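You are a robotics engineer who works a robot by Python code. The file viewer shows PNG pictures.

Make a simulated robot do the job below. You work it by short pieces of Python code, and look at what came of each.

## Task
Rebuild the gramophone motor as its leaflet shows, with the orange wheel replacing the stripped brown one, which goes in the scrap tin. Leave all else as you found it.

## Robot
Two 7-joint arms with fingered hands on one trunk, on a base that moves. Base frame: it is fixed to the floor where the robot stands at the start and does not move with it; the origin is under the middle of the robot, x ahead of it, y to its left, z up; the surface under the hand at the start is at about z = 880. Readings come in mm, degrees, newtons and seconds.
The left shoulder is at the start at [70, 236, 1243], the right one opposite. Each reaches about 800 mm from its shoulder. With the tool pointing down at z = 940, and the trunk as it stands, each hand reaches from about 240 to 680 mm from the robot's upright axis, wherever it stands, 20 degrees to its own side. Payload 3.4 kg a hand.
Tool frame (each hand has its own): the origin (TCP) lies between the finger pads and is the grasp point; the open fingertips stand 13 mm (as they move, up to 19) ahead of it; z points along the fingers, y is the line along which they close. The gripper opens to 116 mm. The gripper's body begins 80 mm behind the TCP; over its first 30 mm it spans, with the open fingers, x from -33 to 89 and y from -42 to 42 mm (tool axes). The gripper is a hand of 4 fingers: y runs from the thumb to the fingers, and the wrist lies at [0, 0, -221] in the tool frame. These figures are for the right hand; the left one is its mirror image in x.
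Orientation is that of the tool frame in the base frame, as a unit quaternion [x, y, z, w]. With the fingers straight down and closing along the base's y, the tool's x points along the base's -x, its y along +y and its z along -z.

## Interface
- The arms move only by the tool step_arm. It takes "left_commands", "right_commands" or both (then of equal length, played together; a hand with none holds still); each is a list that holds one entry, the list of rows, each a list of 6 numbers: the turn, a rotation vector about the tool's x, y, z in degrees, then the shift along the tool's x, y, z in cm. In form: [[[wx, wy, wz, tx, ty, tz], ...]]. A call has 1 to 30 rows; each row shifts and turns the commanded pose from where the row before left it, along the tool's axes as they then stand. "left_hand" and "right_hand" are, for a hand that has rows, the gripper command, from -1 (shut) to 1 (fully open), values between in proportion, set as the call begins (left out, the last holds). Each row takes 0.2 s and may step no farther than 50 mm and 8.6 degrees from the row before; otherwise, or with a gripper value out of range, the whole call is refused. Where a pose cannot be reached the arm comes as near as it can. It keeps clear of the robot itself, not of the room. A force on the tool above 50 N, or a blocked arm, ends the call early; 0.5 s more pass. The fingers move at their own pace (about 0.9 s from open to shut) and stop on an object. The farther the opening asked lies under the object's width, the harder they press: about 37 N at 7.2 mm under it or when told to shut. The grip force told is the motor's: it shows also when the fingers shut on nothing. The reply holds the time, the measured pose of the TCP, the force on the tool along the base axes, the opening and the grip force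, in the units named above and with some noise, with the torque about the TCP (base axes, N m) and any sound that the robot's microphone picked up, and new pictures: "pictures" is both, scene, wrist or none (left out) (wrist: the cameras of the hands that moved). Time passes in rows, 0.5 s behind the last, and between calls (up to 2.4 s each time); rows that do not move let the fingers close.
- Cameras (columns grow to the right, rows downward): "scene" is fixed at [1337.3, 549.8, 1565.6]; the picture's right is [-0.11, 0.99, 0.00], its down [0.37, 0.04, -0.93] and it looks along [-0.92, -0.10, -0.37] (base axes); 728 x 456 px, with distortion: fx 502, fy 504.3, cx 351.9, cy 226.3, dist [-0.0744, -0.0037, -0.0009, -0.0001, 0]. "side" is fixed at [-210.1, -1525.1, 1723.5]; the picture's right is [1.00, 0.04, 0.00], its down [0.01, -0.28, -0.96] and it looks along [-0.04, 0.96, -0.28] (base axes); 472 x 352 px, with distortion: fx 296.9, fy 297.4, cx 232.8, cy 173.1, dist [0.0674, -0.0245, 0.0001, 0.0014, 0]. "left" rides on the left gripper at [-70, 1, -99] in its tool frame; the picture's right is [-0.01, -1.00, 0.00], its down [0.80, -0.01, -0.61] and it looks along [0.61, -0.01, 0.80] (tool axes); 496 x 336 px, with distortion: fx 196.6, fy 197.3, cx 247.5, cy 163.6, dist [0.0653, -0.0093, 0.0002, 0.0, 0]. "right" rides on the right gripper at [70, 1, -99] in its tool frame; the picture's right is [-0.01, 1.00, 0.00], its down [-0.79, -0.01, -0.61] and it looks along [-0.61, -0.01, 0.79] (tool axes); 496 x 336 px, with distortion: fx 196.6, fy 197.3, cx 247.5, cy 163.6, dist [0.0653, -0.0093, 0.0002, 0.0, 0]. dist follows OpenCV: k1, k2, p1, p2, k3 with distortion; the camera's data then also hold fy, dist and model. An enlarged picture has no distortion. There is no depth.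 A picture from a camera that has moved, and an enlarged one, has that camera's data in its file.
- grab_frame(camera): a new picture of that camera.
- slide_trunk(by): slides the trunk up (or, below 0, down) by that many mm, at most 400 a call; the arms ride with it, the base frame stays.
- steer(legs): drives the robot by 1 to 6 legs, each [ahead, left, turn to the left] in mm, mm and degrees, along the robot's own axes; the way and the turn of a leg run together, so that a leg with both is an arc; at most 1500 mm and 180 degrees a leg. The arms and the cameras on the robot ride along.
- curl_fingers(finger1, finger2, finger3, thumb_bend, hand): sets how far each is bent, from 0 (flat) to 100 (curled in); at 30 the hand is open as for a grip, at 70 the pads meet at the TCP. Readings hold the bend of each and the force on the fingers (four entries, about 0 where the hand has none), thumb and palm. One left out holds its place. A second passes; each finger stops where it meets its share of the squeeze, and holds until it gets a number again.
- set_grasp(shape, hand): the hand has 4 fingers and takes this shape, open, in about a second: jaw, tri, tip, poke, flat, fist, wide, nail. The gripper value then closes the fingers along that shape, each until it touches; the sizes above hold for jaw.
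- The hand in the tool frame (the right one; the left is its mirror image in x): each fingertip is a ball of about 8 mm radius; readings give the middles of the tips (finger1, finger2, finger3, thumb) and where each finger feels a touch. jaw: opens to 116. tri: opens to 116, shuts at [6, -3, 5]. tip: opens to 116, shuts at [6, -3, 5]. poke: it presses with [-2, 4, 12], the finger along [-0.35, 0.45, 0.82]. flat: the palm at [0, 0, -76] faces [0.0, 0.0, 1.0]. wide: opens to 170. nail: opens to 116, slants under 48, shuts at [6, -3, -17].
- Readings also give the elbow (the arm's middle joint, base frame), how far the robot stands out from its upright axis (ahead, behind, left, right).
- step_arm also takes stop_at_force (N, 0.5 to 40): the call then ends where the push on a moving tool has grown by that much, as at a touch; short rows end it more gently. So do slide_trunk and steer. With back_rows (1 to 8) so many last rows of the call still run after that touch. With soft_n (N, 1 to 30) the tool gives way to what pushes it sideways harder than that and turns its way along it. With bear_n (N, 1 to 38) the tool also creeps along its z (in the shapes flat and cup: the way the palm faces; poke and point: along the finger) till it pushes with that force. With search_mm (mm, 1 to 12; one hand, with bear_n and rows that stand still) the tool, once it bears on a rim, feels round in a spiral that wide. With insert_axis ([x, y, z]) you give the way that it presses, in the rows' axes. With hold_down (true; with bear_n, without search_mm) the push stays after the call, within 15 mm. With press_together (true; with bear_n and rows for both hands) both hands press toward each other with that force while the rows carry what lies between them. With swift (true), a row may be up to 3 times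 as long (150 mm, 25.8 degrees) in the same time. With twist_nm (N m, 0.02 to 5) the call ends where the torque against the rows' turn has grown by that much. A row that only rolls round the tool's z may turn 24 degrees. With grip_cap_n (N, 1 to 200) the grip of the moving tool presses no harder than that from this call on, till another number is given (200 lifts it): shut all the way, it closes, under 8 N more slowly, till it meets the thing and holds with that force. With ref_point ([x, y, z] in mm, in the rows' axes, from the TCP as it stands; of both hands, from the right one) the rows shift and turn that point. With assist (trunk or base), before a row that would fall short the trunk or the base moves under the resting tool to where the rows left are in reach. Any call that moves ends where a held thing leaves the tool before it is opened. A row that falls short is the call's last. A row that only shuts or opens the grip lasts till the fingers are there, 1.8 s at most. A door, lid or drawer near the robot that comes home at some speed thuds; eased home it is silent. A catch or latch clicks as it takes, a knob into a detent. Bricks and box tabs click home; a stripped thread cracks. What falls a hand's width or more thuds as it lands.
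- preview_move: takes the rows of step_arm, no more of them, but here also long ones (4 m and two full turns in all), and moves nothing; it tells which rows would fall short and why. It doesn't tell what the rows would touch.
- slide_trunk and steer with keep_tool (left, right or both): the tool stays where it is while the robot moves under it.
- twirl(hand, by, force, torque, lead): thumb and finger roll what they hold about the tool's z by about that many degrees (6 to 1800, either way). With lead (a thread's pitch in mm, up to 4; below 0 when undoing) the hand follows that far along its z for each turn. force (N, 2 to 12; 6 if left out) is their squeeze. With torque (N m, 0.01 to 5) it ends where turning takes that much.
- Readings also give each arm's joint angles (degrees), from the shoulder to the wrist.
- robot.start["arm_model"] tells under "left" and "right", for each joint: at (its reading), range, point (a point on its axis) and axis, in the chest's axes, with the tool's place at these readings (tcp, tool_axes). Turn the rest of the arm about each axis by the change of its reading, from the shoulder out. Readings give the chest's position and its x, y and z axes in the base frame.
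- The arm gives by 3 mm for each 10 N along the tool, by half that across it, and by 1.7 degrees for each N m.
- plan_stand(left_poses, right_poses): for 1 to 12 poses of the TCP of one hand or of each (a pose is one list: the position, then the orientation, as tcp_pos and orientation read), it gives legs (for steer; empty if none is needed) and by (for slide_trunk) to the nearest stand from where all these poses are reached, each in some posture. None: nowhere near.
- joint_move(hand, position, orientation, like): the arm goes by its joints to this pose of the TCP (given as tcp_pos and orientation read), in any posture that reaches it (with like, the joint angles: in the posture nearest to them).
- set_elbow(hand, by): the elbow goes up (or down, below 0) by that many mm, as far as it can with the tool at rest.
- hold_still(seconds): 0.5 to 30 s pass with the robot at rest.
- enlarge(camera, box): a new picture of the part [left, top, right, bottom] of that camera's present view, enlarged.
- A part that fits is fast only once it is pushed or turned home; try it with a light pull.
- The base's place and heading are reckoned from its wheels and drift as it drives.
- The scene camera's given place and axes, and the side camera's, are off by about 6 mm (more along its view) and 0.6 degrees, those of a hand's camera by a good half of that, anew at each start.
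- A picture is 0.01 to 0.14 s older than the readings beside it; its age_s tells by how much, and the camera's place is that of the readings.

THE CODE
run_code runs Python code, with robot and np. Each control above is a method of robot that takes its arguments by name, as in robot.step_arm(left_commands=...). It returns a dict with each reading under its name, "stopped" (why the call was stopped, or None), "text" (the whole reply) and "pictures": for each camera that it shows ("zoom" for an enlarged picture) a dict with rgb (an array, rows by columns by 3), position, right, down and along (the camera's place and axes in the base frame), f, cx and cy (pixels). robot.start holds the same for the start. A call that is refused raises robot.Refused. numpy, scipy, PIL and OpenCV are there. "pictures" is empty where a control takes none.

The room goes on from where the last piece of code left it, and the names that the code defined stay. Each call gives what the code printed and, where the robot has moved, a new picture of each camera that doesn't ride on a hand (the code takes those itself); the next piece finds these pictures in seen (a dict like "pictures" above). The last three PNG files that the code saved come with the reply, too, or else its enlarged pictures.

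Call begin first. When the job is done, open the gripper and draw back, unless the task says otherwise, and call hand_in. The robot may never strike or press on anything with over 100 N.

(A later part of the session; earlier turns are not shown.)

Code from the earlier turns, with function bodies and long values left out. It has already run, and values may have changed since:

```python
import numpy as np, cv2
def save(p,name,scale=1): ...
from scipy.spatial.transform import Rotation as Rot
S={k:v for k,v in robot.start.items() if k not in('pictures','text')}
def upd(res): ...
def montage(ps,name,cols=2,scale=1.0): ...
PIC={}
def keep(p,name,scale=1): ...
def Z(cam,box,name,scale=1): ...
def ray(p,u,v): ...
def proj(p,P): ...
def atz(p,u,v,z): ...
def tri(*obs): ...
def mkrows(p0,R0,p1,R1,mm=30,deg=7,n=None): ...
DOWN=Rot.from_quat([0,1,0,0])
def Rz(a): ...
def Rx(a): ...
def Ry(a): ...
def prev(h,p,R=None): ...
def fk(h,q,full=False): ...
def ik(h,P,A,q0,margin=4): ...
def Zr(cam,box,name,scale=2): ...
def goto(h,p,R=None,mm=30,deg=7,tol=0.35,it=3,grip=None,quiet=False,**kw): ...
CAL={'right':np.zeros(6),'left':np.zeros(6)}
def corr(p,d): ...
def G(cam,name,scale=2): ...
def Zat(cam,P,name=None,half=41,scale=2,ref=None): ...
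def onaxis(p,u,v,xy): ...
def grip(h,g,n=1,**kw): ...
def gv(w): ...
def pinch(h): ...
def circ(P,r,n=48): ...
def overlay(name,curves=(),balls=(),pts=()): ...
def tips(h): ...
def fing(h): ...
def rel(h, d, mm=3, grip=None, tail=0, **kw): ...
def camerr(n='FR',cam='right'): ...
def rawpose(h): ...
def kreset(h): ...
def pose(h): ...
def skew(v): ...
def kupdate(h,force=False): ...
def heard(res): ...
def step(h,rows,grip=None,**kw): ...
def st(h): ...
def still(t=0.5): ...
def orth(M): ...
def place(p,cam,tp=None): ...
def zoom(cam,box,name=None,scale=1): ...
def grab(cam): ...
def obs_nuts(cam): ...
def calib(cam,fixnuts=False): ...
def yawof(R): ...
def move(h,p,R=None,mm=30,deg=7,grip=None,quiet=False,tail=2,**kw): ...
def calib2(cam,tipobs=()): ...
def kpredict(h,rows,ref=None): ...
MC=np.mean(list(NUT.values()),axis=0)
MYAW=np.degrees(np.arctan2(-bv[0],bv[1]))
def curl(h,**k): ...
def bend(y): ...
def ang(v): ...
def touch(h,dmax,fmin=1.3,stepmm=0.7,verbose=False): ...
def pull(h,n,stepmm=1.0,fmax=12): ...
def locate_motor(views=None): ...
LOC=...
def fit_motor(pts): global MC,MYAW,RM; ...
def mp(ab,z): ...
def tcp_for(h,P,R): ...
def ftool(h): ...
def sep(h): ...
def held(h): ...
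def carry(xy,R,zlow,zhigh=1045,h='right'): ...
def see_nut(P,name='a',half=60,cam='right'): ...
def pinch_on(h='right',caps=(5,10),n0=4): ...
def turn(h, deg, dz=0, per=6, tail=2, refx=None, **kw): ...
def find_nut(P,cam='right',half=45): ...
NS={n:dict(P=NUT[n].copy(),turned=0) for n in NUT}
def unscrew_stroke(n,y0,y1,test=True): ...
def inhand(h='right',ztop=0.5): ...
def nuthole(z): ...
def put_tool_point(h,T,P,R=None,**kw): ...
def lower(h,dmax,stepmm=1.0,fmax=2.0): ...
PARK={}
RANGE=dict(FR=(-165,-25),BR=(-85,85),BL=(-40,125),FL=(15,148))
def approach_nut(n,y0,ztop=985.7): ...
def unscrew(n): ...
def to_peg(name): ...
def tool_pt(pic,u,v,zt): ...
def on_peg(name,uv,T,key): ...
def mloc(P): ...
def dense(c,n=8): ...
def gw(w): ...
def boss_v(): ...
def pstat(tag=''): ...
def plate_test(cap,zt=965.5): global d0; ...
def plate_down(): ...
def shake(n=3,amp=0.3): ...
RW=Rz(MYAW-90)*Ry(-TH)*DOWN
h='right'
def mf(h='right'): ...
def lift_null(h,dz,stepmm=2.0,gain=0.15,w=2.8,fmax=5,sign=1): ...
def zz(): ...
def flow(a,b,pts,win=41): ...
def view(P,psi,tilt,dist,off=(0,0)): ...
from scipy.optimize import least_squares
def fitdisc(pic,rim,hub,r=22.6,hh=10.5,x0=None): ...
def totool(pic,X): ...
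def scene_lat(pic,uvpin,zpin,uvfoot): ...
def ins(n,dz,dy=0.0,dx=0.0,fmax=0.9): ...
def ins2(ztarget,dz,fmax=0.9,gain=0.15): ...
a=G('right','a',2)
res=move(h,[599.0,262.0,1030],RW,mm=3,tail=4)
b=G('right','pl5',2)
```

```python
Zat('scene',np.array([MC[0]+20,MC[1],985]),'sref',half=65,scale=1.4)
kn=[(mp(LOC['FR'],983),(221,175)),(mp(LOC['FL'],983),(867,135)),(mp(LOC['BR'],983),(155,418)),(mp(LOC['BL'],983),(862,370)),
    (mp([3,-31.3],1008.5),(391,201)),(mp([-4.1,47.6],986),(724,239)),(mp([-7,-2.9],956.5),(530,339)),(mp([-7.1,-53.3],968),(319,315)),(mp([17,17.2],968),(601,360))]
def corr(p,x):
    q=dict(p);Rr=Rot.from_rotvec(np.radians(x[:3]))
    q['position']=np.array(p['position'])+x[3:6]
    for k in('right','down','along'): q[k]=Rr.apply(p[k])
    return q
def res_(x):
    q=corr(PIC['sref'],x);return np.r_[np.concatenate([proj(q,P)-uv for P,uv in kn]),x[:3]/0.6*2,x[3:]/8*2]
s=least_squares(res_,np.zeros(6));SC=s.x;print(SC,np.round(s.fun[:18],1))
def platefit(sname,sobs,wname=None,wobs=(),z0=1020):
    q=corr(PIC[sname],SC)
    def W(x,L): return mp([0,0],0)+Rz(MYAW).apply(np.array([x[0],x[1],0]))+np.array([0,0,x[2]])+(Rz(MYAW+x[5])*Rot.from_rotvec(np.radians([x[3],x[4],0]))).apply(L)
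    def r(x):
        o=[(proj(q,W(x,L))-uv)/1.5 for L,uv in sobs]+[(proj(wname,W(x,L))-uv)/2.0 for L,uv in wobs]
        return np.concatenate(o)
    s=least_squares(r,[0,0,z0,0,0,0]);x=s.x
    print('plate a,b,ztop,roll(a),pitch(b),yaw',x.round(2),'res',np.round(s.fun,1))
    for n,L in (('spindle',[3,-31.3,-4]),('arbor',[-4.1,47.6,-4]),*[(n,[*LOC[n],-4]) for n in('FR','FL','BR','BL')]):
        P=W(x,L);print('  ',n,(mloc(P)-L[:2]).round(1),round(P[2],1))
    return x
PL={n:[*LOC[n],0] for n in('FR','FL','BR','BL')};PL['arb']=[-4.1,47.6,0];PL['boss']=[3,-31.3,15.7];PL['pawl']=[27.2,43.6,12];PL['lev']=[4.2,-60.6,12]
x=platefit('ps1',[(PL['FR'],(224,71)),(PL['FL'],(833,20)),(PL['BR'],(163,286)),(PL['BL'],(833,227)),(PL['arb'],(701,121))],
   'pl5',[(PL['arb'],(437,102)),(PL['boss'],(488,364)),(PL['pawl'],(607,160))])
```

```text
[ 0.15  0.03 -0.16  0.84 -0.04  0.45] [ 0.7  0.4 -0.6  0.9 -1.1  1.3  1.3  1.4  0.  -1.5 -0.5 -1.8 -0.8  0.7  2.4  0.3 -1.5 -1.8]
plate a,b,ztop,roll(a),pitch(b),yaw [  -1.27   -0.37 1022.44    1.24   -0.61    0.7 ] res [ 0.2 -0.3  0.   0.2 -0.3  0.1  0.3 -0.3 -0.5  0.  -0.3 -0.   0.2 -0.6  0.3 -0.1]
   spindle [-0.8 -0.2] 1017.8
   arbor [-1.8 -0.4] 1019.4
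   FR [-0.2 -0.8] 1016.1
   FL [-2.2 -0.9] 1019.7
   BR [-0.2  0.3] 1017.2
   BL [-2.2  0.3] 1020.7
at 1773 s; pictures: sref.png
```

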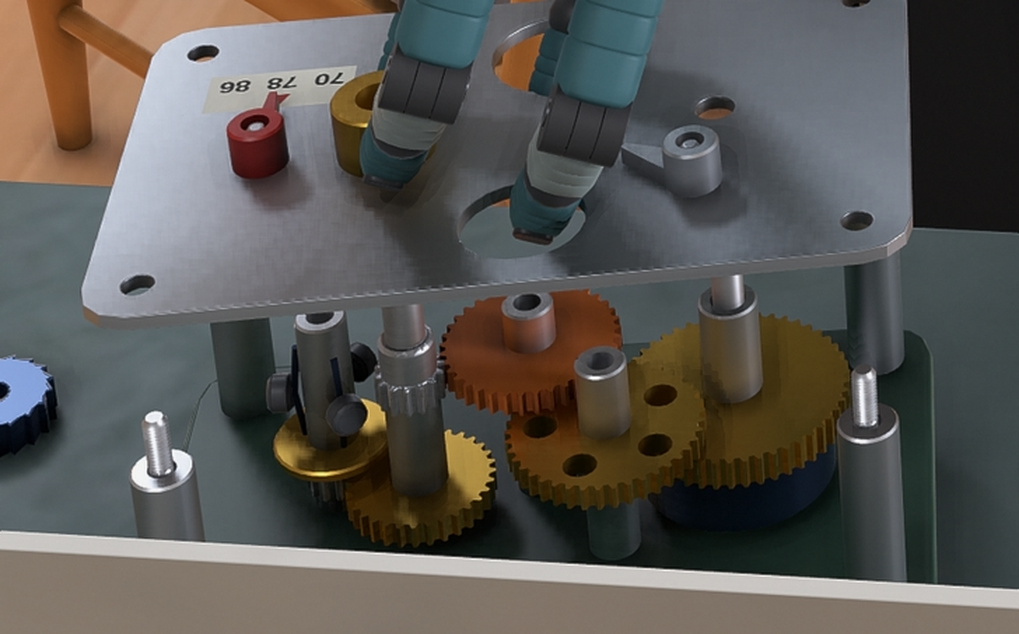

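```python
def plate_correct(x,dz=0,gain=1.0):
    p,R=pose(h)
    C=mp([x[0],x[1]],x[2]);Rp=Rz(MYAW+x[5])*Rot.from_rotvec(np.radians([x[3],x[4],0]))
    D=Rz(MYAW)*Rp.inv();D=Rot.from_rotvec(D.as_rotvec()*gain);Ct=C+(mp([0,0],x[2])-C)*gain+[0,0,dz]
    return move(h,Ct+D.apply(p-C),D*R,mm=1,deg=0.5,tail=3)
plate_correct(x)
rel(h,[0,0,-6],mm=2,tail=3);print(st(h))
ok=lift_null(h,21,2.0,sign=-1,fmax=1.6)
G('right','pl6',2)
Zat('scene',np.array([MC[0]+20,MC[1],985]),'ps2',half=65,scale=1.4)
```

```text
right p=[ 599.98  263.1  1030.46] (raw-[ 0.62 -0.1  -0.86]) ypr=[-77.94 -21.62  -0.66] F=[0.16, -0.03, -2.84] M=[0.01, 0.02, 0.0] w=31.2 gf=20.2
right p=[ 599.76  263.1  1024.48] (raw-[-0.56 -0.1  -0.78]) ypr=[-77.93 -21.62  -0.67] F=[0.25, 0.22, -2.81] M=[-0.02, -0.04, 0.0] w=31.2 gf=20.2
[ 599.8  263.3 1022.6] [-0.05  0.19 -2.97] [-0.02, -0.02, -0.02] 31.2 [20.6, 16.0, 15.5, 0.1, 19.9, 0.1]
[ 599.6  263.4 1020.4] [ 0.23 -0.13 -2.92] [0.0, 0.0, -0.01] 31.2 [20.7, 15.8, 15.4, 0.0, 19.8, 0.1]
[ 599.6  263.4 1018.4] [ 0.  -0.2 -2.9] [0.01, -0.04, 0.01] 31.2 [20.7, 15.6, 15.2, 0.1, 19.8, 0.0]
[ 599.6  263.4 1016.4] [-0.17  0.1  -3.24] [0.01, 0.0, 0.01] 31.2 [20.7, 15.6, 15.1, 0.0, 19.9, 0.0]
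[ 599.7  263.4 1014.2] [ 0.13  0.07 -2.68] [-0.01, -0.02, 0.04] 31.2 [20.6, 15.6, 15.1, 0.0, 19.8, 0.1]
[ 599.6  263.8 1012.2] [ 0.04  0.03 -2.77] [0.0, 0.0, -0.01] 31.2 [20.7, 15.6, 15.1, 0.0, 19.8, 0.0]
[ 599.5  263.9 1009.9] [-0.03  0.09 -2.86] [0.0, -0.01, 0.0] 31.2 [20.8, 15.6, 15.1, 0.0, 19.9, 0.0]
[ 599.6  263.9 1007.9] [-0.29 -0.31 -2.69] [0.04, -0.01, -0.04] 31.2 [20.7, 15.5, 15.1, 0.0, 19.8, 0.0]
[ 599.5  264.  1005.9] [ 0.12 -0.11 -2.94] [0.0, -0.04, 0.01] 31.2 [20.8, 15.6, 15.1, 0.0, 19.8, 0.1]
[ 599.3  263.9 1004. ] [ 0.   -0.12 -2.88] [-0.03, 0.0, 0.01] 31.2 [20.7, 15.6, 15.1, 0.0, 19.7, 0.0]
[ 599.3  264.1 1002.2] [ 0.   -0.01 -2.81] [-0.01, 0.02, -0.01] 31.2 [20.7, 15.7, 15.1, 0.0, 19.8, 0.0]
at 1788 s; pictures: scene, side, pl6.png, ps2.png
```

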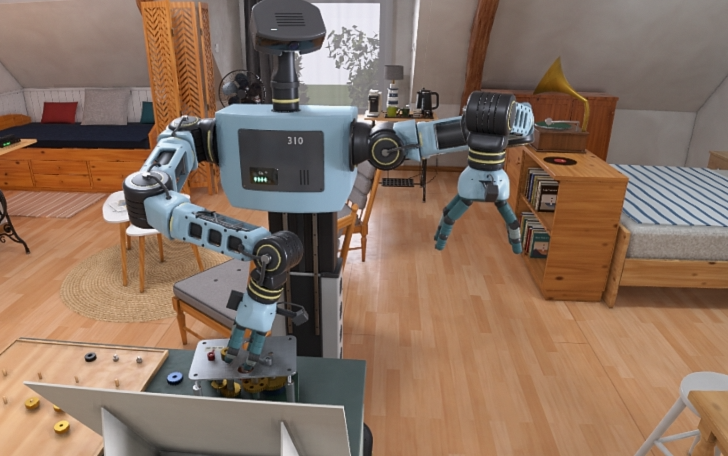

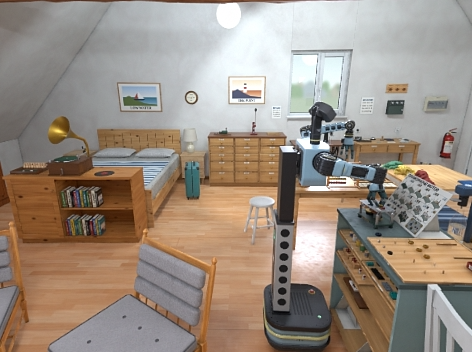

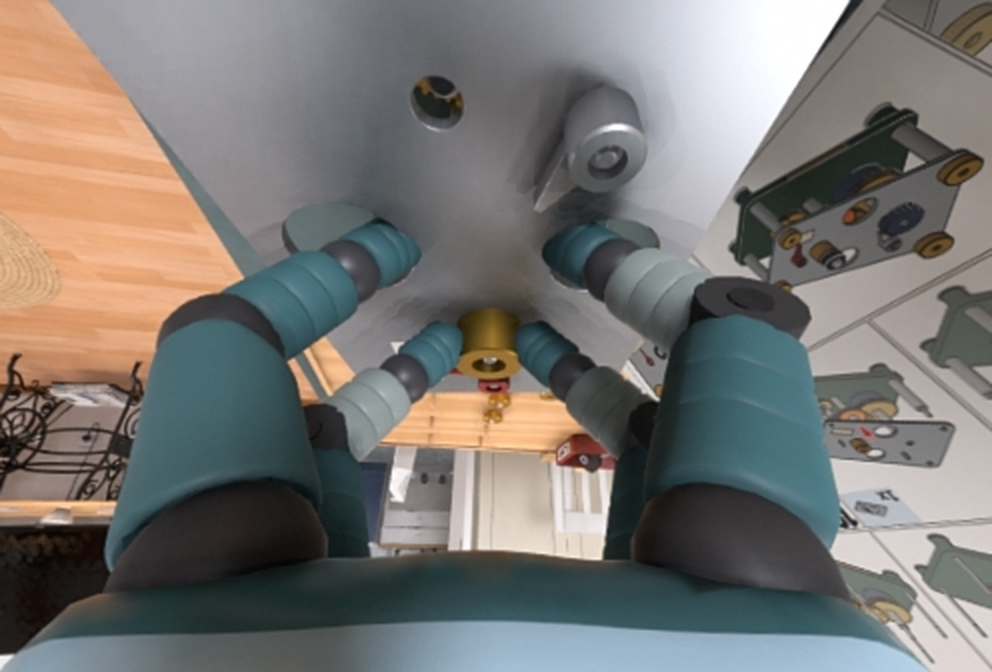

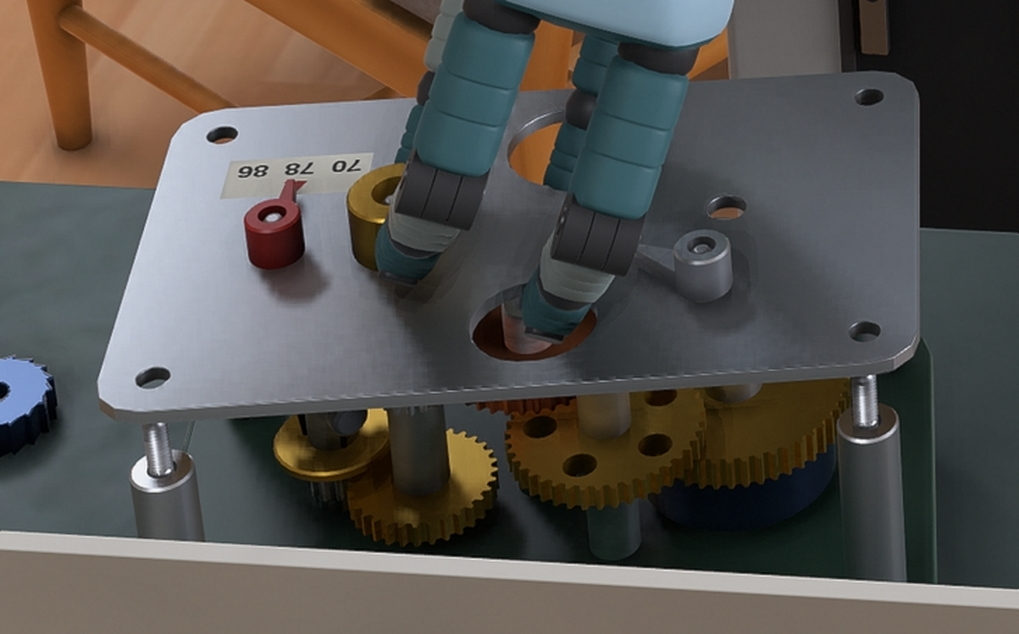

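```python
x=platefit('ps2',[(PL['FR'],(221,134)),(PL['FL'],(868,97)),(PL['BR'],(152,377)),(PL['BL'],(864,331)),(PL['arb'],(727,207))],
   'pl6',[(PL['arb'],(436,103)),(PL['boss'],(488,364)),(PL['pawl'],(607,160))],z0=994)
if np.abs(x[:2]).max()<2.5:
    plate_correct(x,gain=0.8)
    ok=lift_null(h,12,1.5,sign=-1,fmax=1.8)
G('right','pl7',2)
Zat('scene',np.array([MC[0]+20,MC[1],985]),'ps3',half=65,scale=1.4)
```

```text
plate a,b,ztop,roll(a),pitch(b),yaw [ -2.17   2.02 992.4   -1.31   1.08   0.95] res [ 0.7 -0.2  1.1  2.6  6.5  2.2  6.5  5.   2.4  3.1  0.2  7.6 -4.2  4.9 -5.3  8.8]
   spindle [-1.7  2. ] 989.1
   arbor [-3.   1.8] 987.4
   FR [-0.8  1.2] 991.2
   FL [-3.6  1.1] 987.4
   BR [-0.9  2.7] 989.4
   BL [-3.6  2.7] 985.6
right p=[ 601.21  262.45 1002.  ] (raw-[ 0.19 -0.55 -1.3 ]) ypr=[-79.08 -20.57   0.15] F=[-0.29, -0.11, -2.96] M=[-0.01, -0.04, -0.01] w=31.2 gf=19.8
[ 601.2  262.4 1000.4] [ 0.21  0.43 -2.75] [0.0, -0.07, 0.02] 31.2 [20.7, 16.0, 13.8, 0.0, 21.1, 0.1]
[601.4 262.4 998.8] [-0.15 -0.18 -2.92] [-0.03, -0.01, 0.02] 31.2 [20.7, 16.1, 13.9, 0.0, 21.1, 0.1]
[601.4 262.4 997.3] [-0.65  0.11 -2.73] [0.0, -0.03, -0.01] 31.2 [20.8, 16.2, 13.9, 0.0, 21.2, 0.0]
[601.3 262.5 995.9] [-0.12 -0.16 -2.71] [-0.01, 0.02, -0.01] 31.2 [21.5, 16.0, 15.0, 0.0, 21.1, 0.0]
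[601.4 262.6 994.4] [-0.53  0.33  0.63] [-0.01, -0.07, -0.02] 31.2 [21.9, 15.7, 15.2, 0.0, 21.3, 0.0]
STOP None
at 1795 s; pictures: scene, side, pl7.png, ps3.png
```

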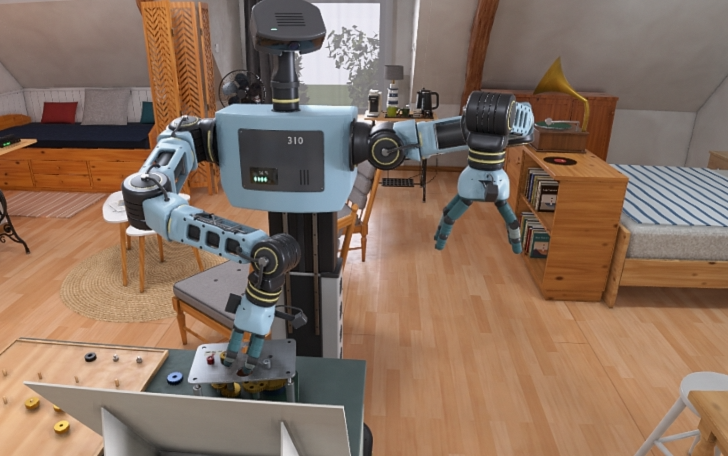

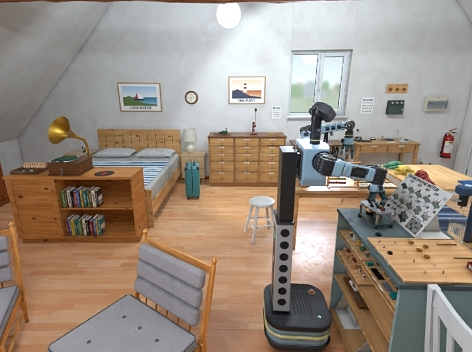

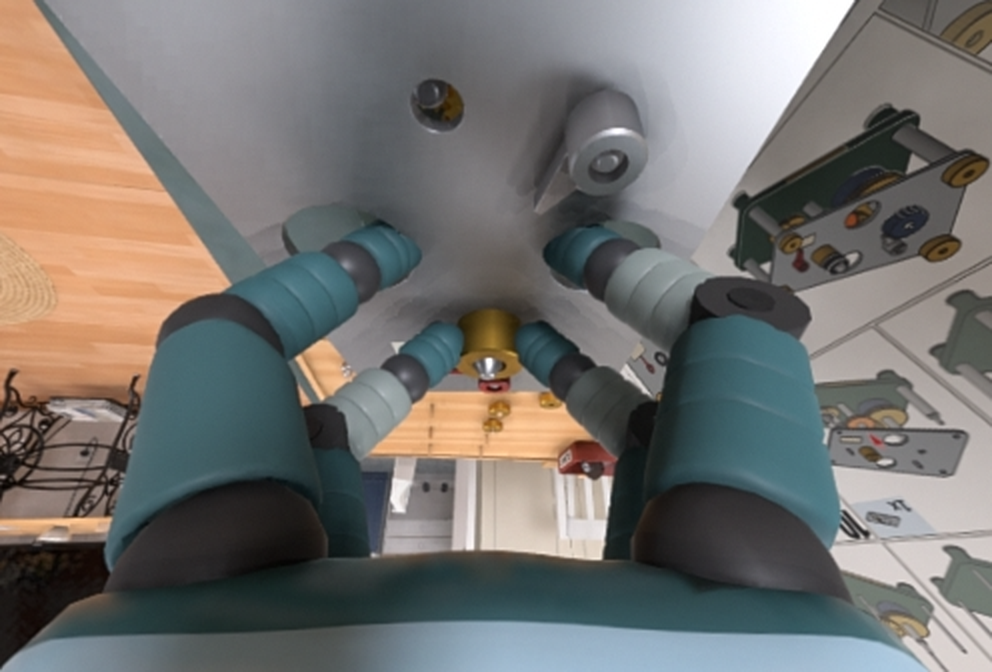

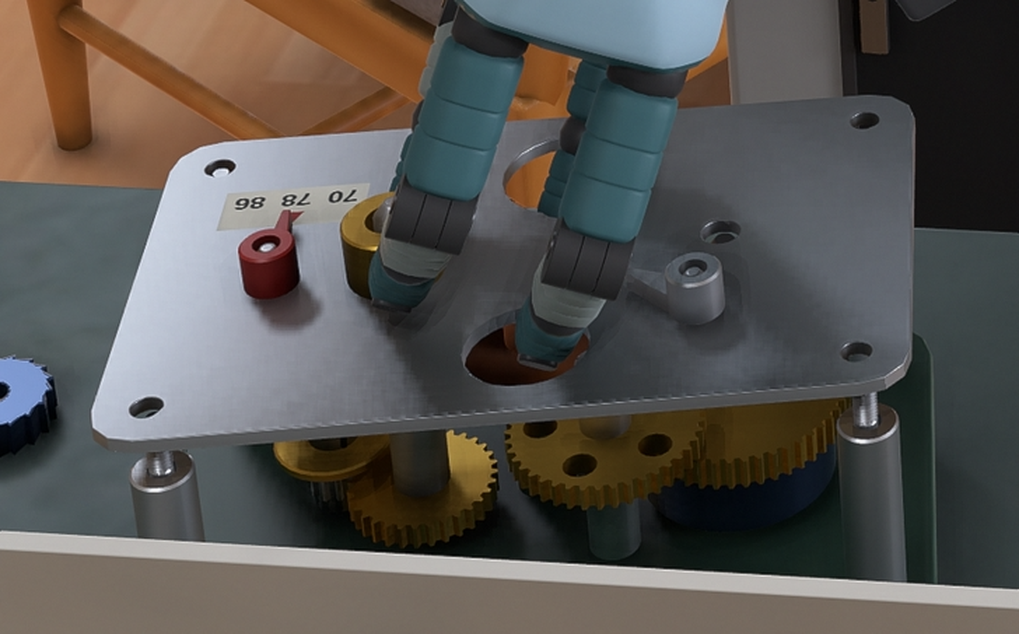

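```python
rel(h,[0,0,3],mm=1,tail=3);print(st(h))
so=[(PL['FR'],(221,134)),(PL['FL'],(868,97)),(PL['BR'],(152,377)),(PL['BL'],(864,331)),(PL['arb'],(727,207))]
wo=[(PL['arb'],(436,103)),(PL['boss'],(488,364)),(PL['pawl'],(607,160))]
x=platefit('ps2',so,'pl6',wo,z0=994.5)
print(PIC['pl6']['tool'][0],PIC['pl5']['tool'][0],PIC['pl6']['position']-PIC['pl5']['position'])
G('right','pl7',2)
Zat('scene',np.array([MC[0]+20,MC[1],985]),'ps3',half=65,scale=1.4)
```

```text
right p=[601.37 262.5  997.32] (raw-[ 0.03 -0.5  -1.42]) ypr=[-79.08 -20.6    0.17] F=[-0.22, 0.13, -2.79] M=[-0.05, 0.02, -0.05] w=31.2 gf=19.6
plate a,b,ztop,roll(a),pitch(b),yaw [ -2.17   2.02 992.4   -1.31   1.08   0.95] res [ 0.7 -0.2  1.1  2.6  6.5  2.2  6.5  5.   2.4  3.1  0.2  7.6 -4.2  4.9 -5.3  8.8]
   spindle [-1.7  2. ] 989.1
   arbor [-3.   1.8] 987.4
   FR [-0.8  1.2] 991.2
   FL [-3.6  1.1] 987.4
   BR [-0.9  2.7] 989.4
   BL [-3.6  2.7] 985.6
[ 599.35  264.06 1002.16] [ 598.73  262.25 1030.24] [  0.9    6.58 -31.09]
at 1797 s; pictures: scene, side, pl7.png, ps3.png
```

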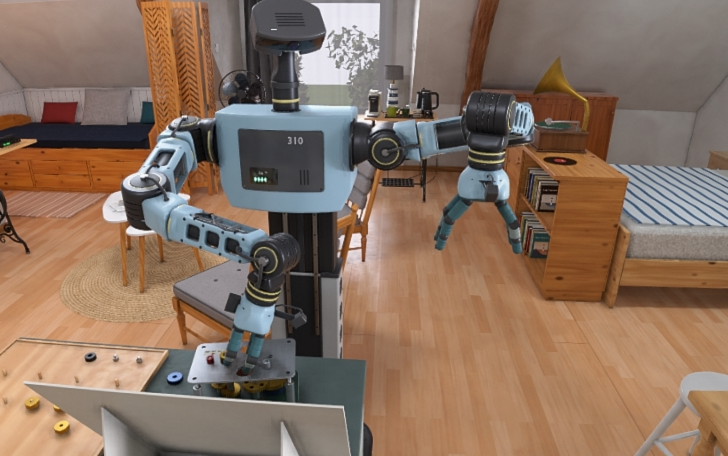

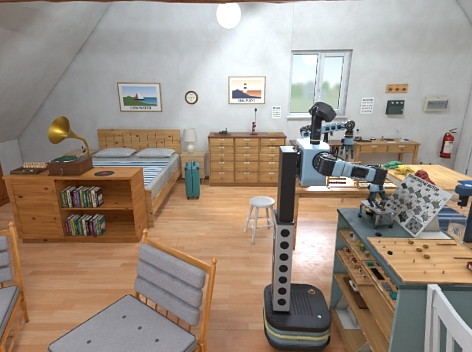

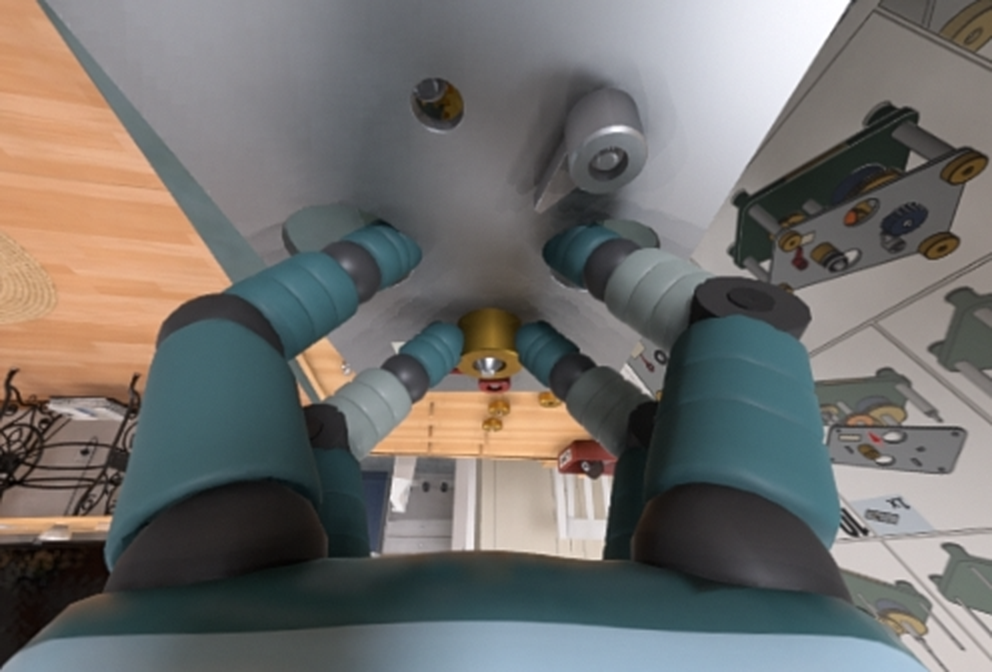

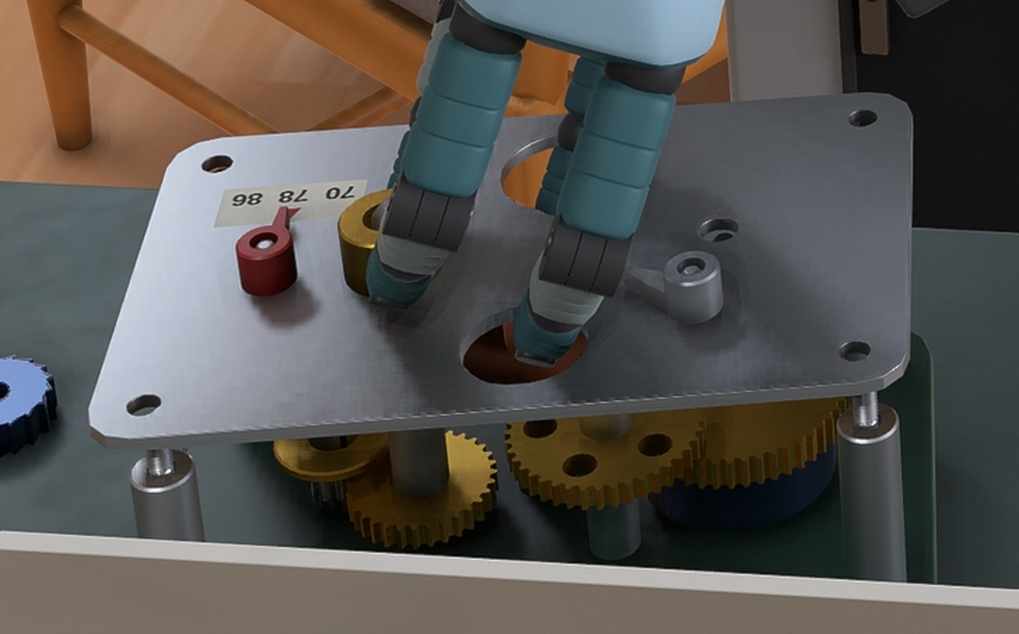

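```python
corr_scene=corr
t,R=PIC['pl5']['tool'];CT_pos=R.inv().apply(PIC['pl5']['position']-t);CT_ax={k:R.inv().apply(PIC['pl5'][k]) for k in('right','down','along')}
t2,R2=PIC['w4']['tool'];print(CT_pos,R2.inv().apply(PIC['w4']['position']-t2),CT_ax['along'],R2.inv().apply(PIC['w4']['along']),CAL,PIC['pl5']['f'],PIC['pl7']['f'],PIC['pl5']['cx'],PIC['pl7']['cx'])
def place(p,cam,tp=None):
    q=dict(p);t,R=tp if tp else pose(cam)
    q['position']=t+R.apply(CT_pos)
    for k in CT_ax: q[k]=R.apply(CT_ax[k])
    q['tool']=(t,R);return q
for n in('pl6','pl7'): PIC[n]=place(PIC[n],'right',PIC[n]['tool'])
x=platefit('ps2',so,'pl6',wo,z0=994.5)
x=platefit('ps3',[(PL['FR'],(216,163)),(PL['FL'],(862,118)),(PL['BR'],(143,405)),(PL['BL'],(854,351)),(PL['arb'],(718,230))],
   'pl7',[(PL['arb'],(437,104)),(PL['boss'],(488,363)),(PL['pawl'],(607,161))],z0=989)
```

```text
[ 66.46   2.37 -98.74] [ 66.46   2.37 -98.74] [-0.6  -0.01  0.8 ] [-0.6  -0.01  0.8 ] {'right': array([ 1.41,  2.63,  2.36,  0.51, -0.02,  0.01]), 'left': array([0., 0., 0., 0., 0., 0.])} 196.6 196.6 247.5 247.5
plate a,b,ztop,roll(a),pitch(b),yaw [ -0.48   1.01 994.72  -0.14   0.32  -0.08] res [ 0.2  0.1  0.4  0.   0.5 -0.   0.8  0.4 -0.9  0.2 -0.3  0.3 -0.1  0.2 -0.1  0.6]
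   spindle [-0.5  1. ] 990.8
   arbor [-0.4  1. ] 990.6
   FR [-0.6  1.1] 991.2
   FL [-0.4  1.1] 990.8
   BR [-0.6  0.9] 990.7
   BL [-0.4  0.9] 990.3
plate a,b,ztop,roll(a),pitch(b),yaw [  1.68  -1.24 989.19   1.04  -0.37  -0.6 ] res [ 0.3  0.2  0.1  0.1  0.1 -0.2  0.1  0.3 -0.5 -0.3 -0.1  0.3  0.6 -0.1 -0.2 -0. ]
   spindle [ 1.4 -1.2] 984.6
   arbor [ 2.2 -1.1] 986.0
   FR [ 0.8 -0.6] 983.4
   FL [ 2.6 -0.7] 986.4
   BR [ 0.8 -1.7] 984.0
   BL [ 2.6 -1.7] 987.0
at 1797 s; pictures: none, as the robot has not moved
```

```python
rel(h,[0,0,2.5],mm=1,tail=1)
x[2]+=2.5
plate_correct(x,gain=0.9)
ok=lift_null(h,10,1.25,sign=-1,fmax=1.8)
G('right','pl7',2)
Zat('scene',np.array([MC[0]+20,MC[1],985]),'ps3',half=65,scale=1.4)
```

```text
right p=[599.77 263.49 999.94] (raw-[-0.57 -0.79  0.36]) ypr=[-78.42 -21.51  -0.15] F=[-0.16, -0.05, -2.68] M=[0.0, 0.0, 0.01] w=31.2 gf=19.9
[599.9 263.6 998.6] [ 0.02  0.1  -2.7 ] [-0.02, -0.02, 0.0] 31.2 [21.7, 15.7, 14.6, 0.0, 21.4, 0.0]
[599.7 263.7 997.6] [ 0.14 -0.01 -2.94] [-0.01, -0.03, 0.01] 31.2 [21.7, 15.7, 14.5, 0.1, 21.4, 0.0]
[599.7 263.7 996.4] [ 0.01 -0.07 -2.78] [-0.02, 0.02, 0.02] 31.2 [21.7, 15.6, 14.5, 0.0, 21.3, 0.0]
[599.8 263.7 995.3] [-0.03 -0.17 -3.02] [0.01, 0.03, 0.0] 30.7 [21.7, 16.2, 14.6, 0.0, 21.6, 0.0]
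[599.8 263.7 994.1] [-0.82 -0.27 -2.42] [-0.03, 0.01, 0.05] 30.7 [21.3, 15.7, 15.1, 0.0, 21.2, 0.0]
[599.8 263.6 992.9] [-0.28  0.35 -3.02] [-0.05, 0.0, 0.0] 30.7 [21.6, 15.9, 15.2, 0.1, 20.8, 0.0]
[599.6 263.5 991.6] [ 0.73  0.71 -2.41] [-0.03, -0.02, 0.03] 30.7 [21.4, 16.5, 15.0, 0.0, 20.8, 0.0]
[599.7 263.7 990.2] [-0.51  0.12 -2.9 ] [-0.02, 0.0, 0.04] 30.7 [21.4, 16.0, 15.1, 0.1, 21.0, 0.0]
at 1811 s; pictures: scene, side, pl7.png, ps3.png
```

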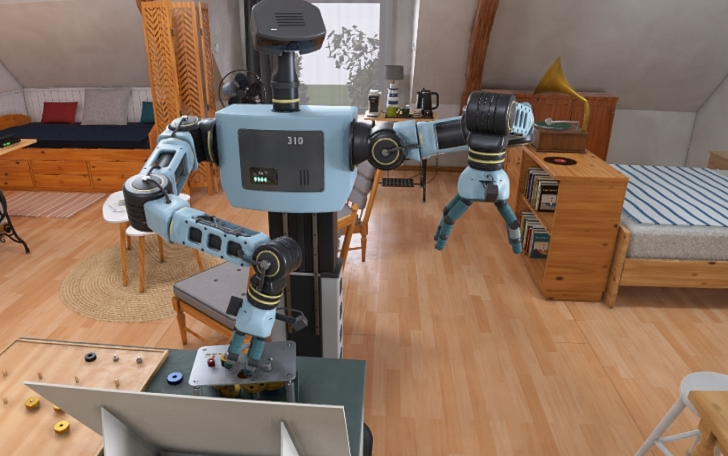

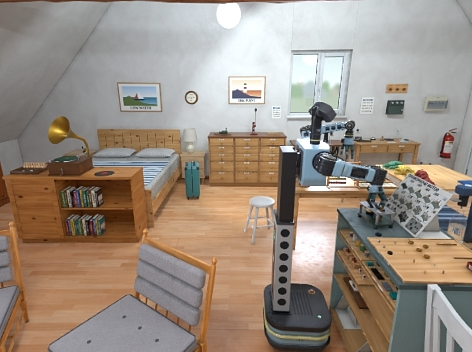

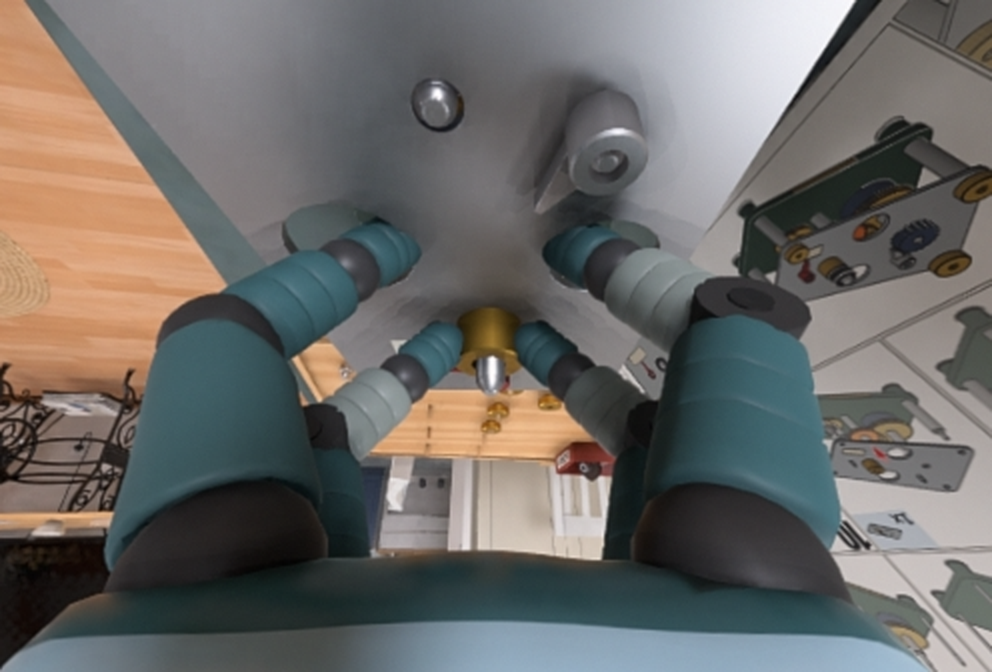

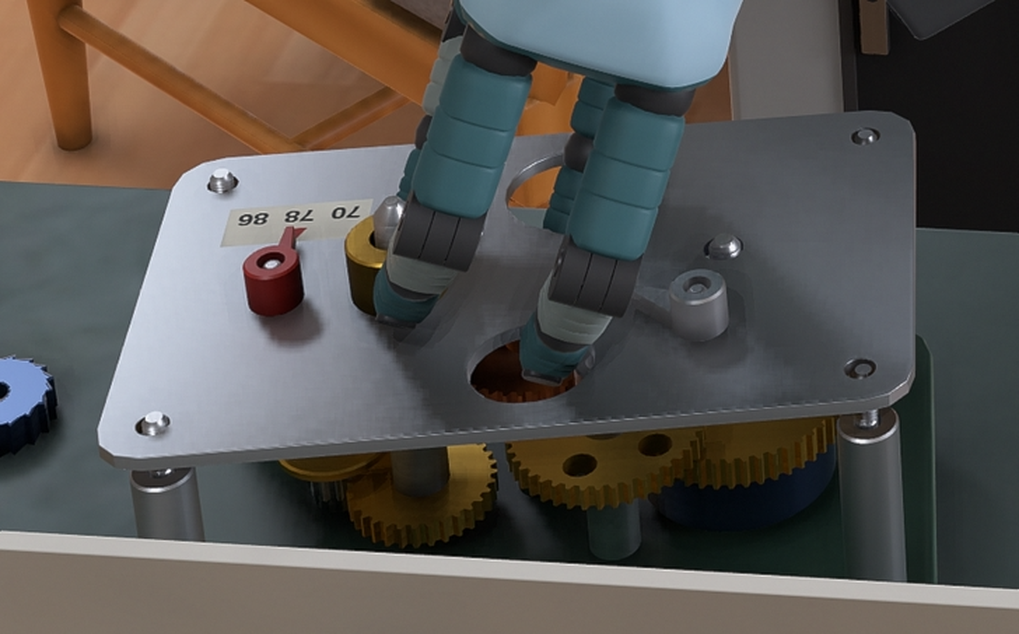

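```python
ok=lift_null(h,14,1.25,sign=-1,fmax=3.2)
print(st(h))
Zat('scene',np.array([MC[0]+20,MC[1],985]),'ps3',half=65,scale=1.4)
```

```text
[599.7 263.6 988.6] [-0.45  0.45 -2.93] [-0.03, 0.03, 0.07] 30.7 [21.2, 15.9, 14.9, 0.0, 21.2, 0.1]
[599.7 263.5 987.3] [-0.75  0.06 -2.51] [0.03, 0.0, 0.07] 30.7 [21.0, 16.1, 14.8, 0.0, 21.5, 0.0]
[599.6 263.4 986.2] [-0.41  0.5  -2.56] [-0.01, 0.01, -0.02] 30.6 [21.3, 16.7, 14.7, 0.0, 21.4, 0.0]
[599.3 263.3 984.8] [ 0.02  0.3  -2.82] [-0.01, 0.01, 0.01] 30.8 [21.2, 16.9, 14.8, 0.0, 21.5, 0.0]
[599.4 263.3 983.6] [-0.2   0.64 -2.4 ] [-0.04, 0.01, 0.01] 30.8 [21.1, 16.9, 14.6, 0.0, 21.6, 0.0]
[599.3 263.3 982.2] [-0.38  0.8  -2.13] [-0.06, 0.01, 0.02] 30.8 [21.0, 17.5, 15.1, 0.0, 21.7, 0.0]
[599.2 263.3 980.9] [ 0.74  0.58 -1.65] [-0.09, 0.0, 0.01] 30.8 [21.3, 17.9, 14.9, 0.0, 21.6, 0.1]
[599.2 263.3 979.5] [ 0.08  0.96 -0.88] [-0.11, -0.01, 0.04] 30.8 [21.2, 18.4, 15.3, 0.1, 21.7, 0.0]
[599.2 263.4 978.5] [1.17 0.51 1.36] [-0.12, -0.02, 0.03] 30.9 [21.9, 20.1, 16.7, 0.0, 20.9, 0.0]
STOP None
right p=[599.17 263.41 978.45] (raw-[-0.47 -0.01  1.35]) ypr=[-78.42 -21.53  -0.14] F=[1.17, 0.51, 1.36] M=[-0.12, -0.02, 0.03] w=30.9 gf=20.2
at 1821 s; pictures: scene, side, ps3.png
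```

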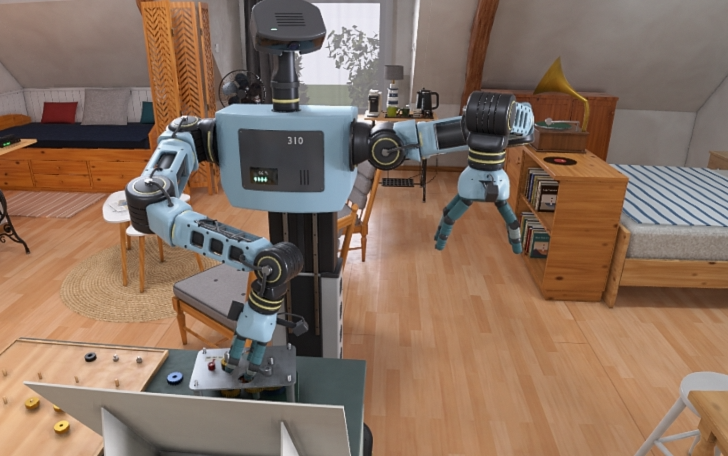

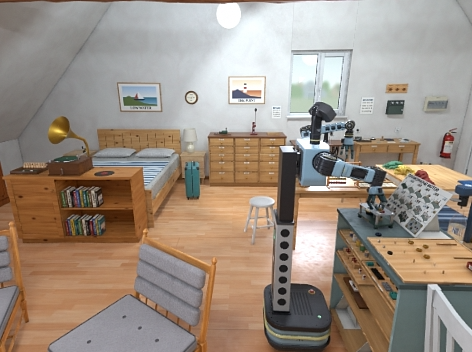

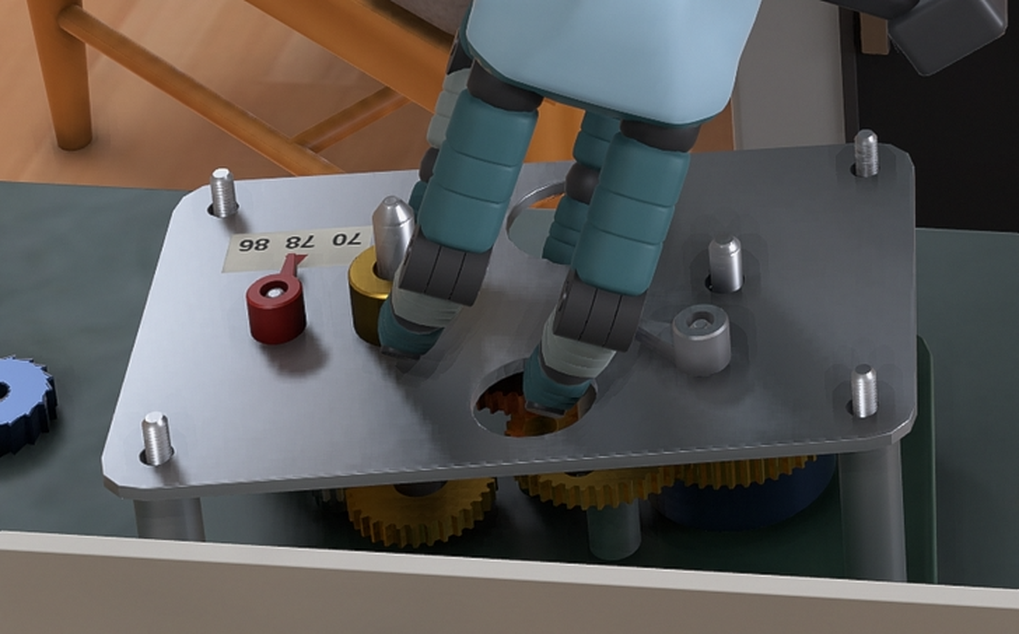

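```python
rel(h,[0,0,0.6],tail=1)
grip(h,gv(40),4);print(st(h),S['right_finger forces'])
grip(h,gv(47),4);print(st(h),S['right_finger forces'])
rel(h,[0,0,8],mm=2,tail=3);print(st(h),S['right_finger forces'])
rel(h,[0,0,60],mm=5,tail=3)
Zat('scene',np.array([MC[0]+20,MC[1],985]),'ps4',half=65,scale=1.4)
G('right','pl8',2)
print(PARK,RANGE,{k:v for k,v in NS.items()})
```

```text
right p=[599.17 263.41 979.05] (raw-[-0.47 -0.01  0.65]) ypr=[-78.42 -21.53  -0.14] F=[-0.2, 0.1, 1.13] M=[-0.03, -0.02, 0.02] w=36.8 gf=0.0 [0.4, 0.7, 0.6, 0.1, 1.6, 0.0]
right p=[599.17 263.41 979.05] (raw-[-0.07  0.09  0.95]) ypr=[-78.42 -21.53  -0.14] F=[-0.32, -0.01, 2.05] M=[-0.02, -0.06, 0.0] w=47.2 gf=0.0 [0.1, 1.6, 0.9, 0.1, 0.0, 0.0]
right p=[599.23 263.55 987.  ] (raw-[ 0.27  0.75 -0.3 ]) ypr=[-78.42 -21.53  -0.14] F=[0.05, 0.05, -0.29] M=[-0.05, -0.02, -0.01] w=46.9 gf=0.0 [0.0, 0.0, 0.1, 0.0, 0.0, 0.1]
{'n1': array([670.78,  -7.78, 905.  ]), 'n2': array([672.83, -82.57, 905.  ]), 'n3': array([ 676.06, -143.64,  905.  ]), 'n4': array([724.33, -45.82, 903.  ])} {'FR': (-165, -25), 'BR': (-85, 85), 'BL': (-40, 125), 'FL': (15, 148)} {'FR': {'P': array([564.88, 179.54, 985.7 ]), 'turned': 1535}, 'FL': {'P': array([528.46, 341.18, 985.7 ]), 'turned': 1596}, 'BR': {'P': array([658.67, 200.5 , 985.7 ]), 'turned': 1530}, 'BL': {'P': array([622.02, 361.09, 985.7 ]), 'turned': 1650}}
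at 1829 s; pictures: scene, side, ps4.png, pl8.png
```

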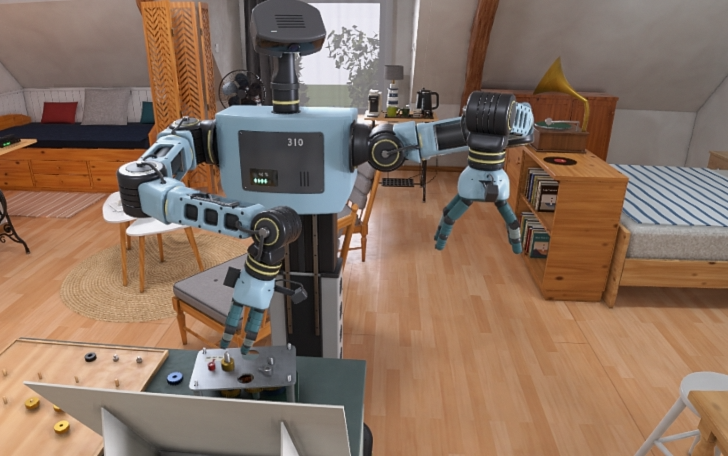

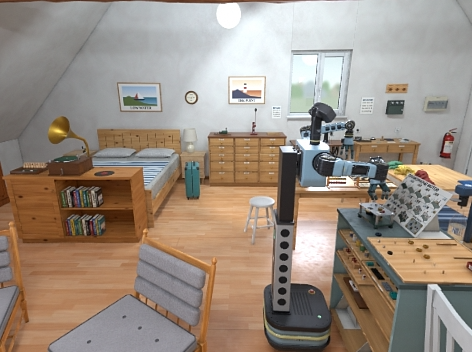

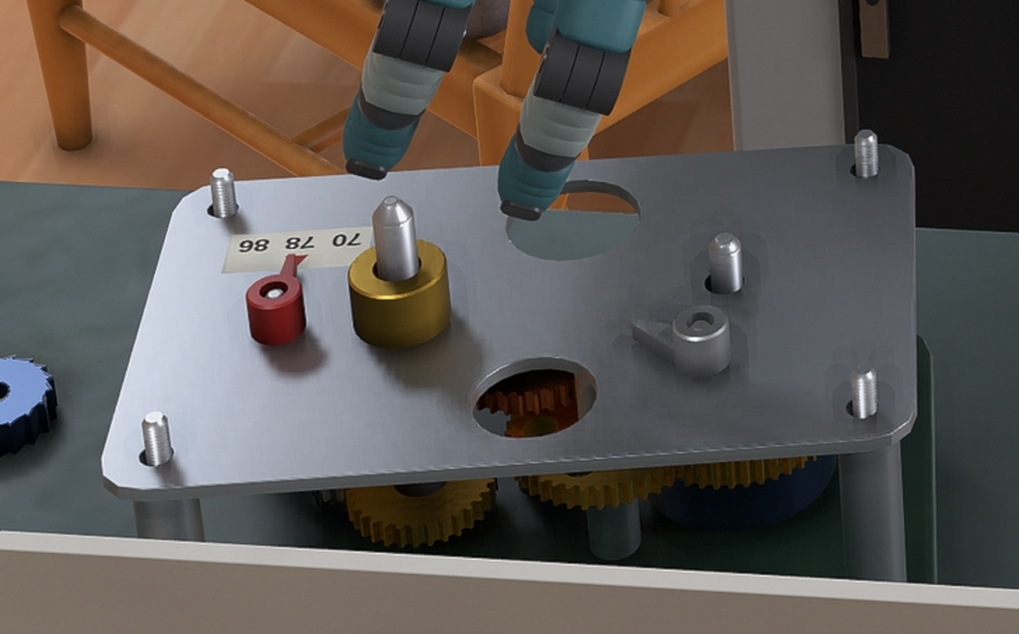

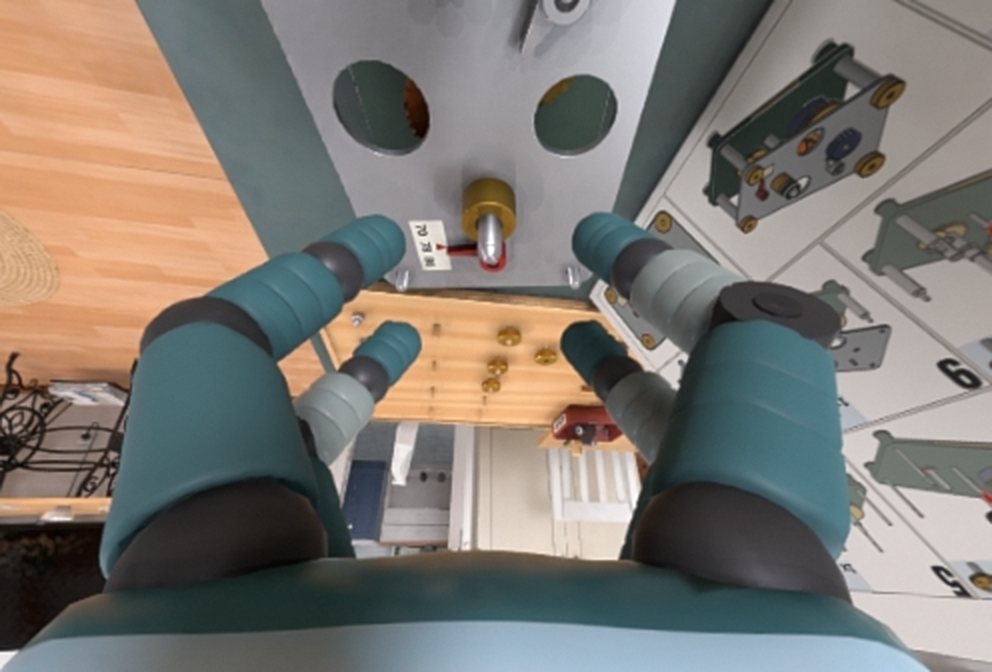

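```python
x=platefit('ps4',[(PL['FR'],(223,208)),(PL['FL'],(864,168)),(PL['BR'],(156,457)),(PL['BL'],(862,409)),(PL['arb'],(724,283))],'pl8',[(PL['boss'],(489,216))],z0=972)
def goto(xy,R,zlow,zhigh=1040,mm=25):
    p,R0=pose(h)
    if p[2]<zhigh-3: res=move(h,[p[0],p[1],zhigh],R0,mm=12,tail=0,quiet=True); assert not res['stopped']
    T=tcp_for(h,[xy[0],xy[1],zlow],R)
    res=move(h,[T[0],T[1],max(zhigh,T[2])],R,mm=mm,deg=6,tail=1,quiet=True); assert not res['stopped']
    res=move(h,T,R,mm=12,tail=3,quiet=True); assert not res['stopped']
def pick_nut(key,yaw=0):
    P=np.r_[PARK[key][:2],903.0];R=Rz(yaw)*DOWN
    grip(h,gv(37),1)
    goto(P,R,917)
    X=find_nut(P);print(key,'seen',X,'expected',P)
    if X is None:
        Zat(h,P,'a',half=60);return False
    res=move(h,tcp_for(h,[*X[:2],902],R),R,mm=3,tail=3,stop_at_force=4,quiet=True); assert not res['stopped']
    X2=find_nut(P)
    if X2 is not None: X=X2
    move(h,tcp_for(h,[*X[:2],898.9],R),R,mm=1.5,tail=2,quiet=True);print(st(h))
    pinch_on(h,caps=(5,9))
    if not held(h): print('not held');return False
    rel(h,[0,0,18],mm=2,tail=2,stop_at_force=4)
    return inhand()
def hover_stud(n,yaw):
    R=Rz(yaw)*DOWN;P=NS[n]['P'];u=Rz(yaw).apply([1,0,0])
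    goto(P[:2]+22*u[:2],R,1003,mm=18)
    step(h,[[0]*6]*2)
    Zat(h,[*(P[:2]+6*u[:2]),985],'st',half=50);overlay('st',[circ([*P[:2],983],2)])
    return inhand()
T=pick_nut('n1')
if T is not False and T is not None: T=hover_stud('FR',RANGE['FR'][1])
```

```text
plate a,b,ztop,roll(a),pitch(b),yaw [ -1.88  -0.97 970.88  -0.11   0.67   0.13] res [ 0.2  0.2  0.2  0.5  1.   0.5  0.1  0.4 -0.4 -0.4 -1.2  3.6]
   spindle [-1.9 -1. ] 966.9
   arbor [-2. -1.] 966.8
   FR [-1.7 -1.1] 967.6
   FL [-2.1 -1.1] 967.3
   BR [-1.8 -0.9] 966.5
   BL [-2.1 -0.9] 966.2
n1 seen [670.65  -7.09 903.  ] expected [670.78  -7.78 903.  ]
right p=[688.28  -7.11 903.96] (raw-[-0.78  0.21  0.14]) ypr=[-0.    0.02  0.  ] F=[0.18, 0.04, 0.39] M=[0.0, 0.02, 0.0] w=36.3 gf=0.0
pinch: Ftool [ 0.5  -2.51 -1.19] gf 9.2 sep 36.2 [8.0, 0.0, 0.0, 0.1, 10.7, 0.0] [[18.5, 13.5, 5.3], None, None, [18.7, -11.3, 4.8]]
in hand [18.83  0.73  0.5 ] hole px [63.4 68.7] ff=[9.1, 0.1, 0.0, 0.0, 8.9, 0.0] tips=[[19.6, 18.8, 5.0], [-19.6, 4.2, 5.5], [-18.9, -7.0, 5.1], [18.2, -16.8, 4.6]]
in hand [18.8   0.72  0.5 ] hole px [63.  68.3] ff=[9.1, 0.0, 0.0, 0.0, 9.1, 0.1] tips=[[19.6, 18.8, 5.0], [-19.6, 4.2, 5.5], [-18.9, -7.0, 5.1], [18.2, -16.8, 4.6]]
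at 1853 s; pictures: scene, side, st.png
```

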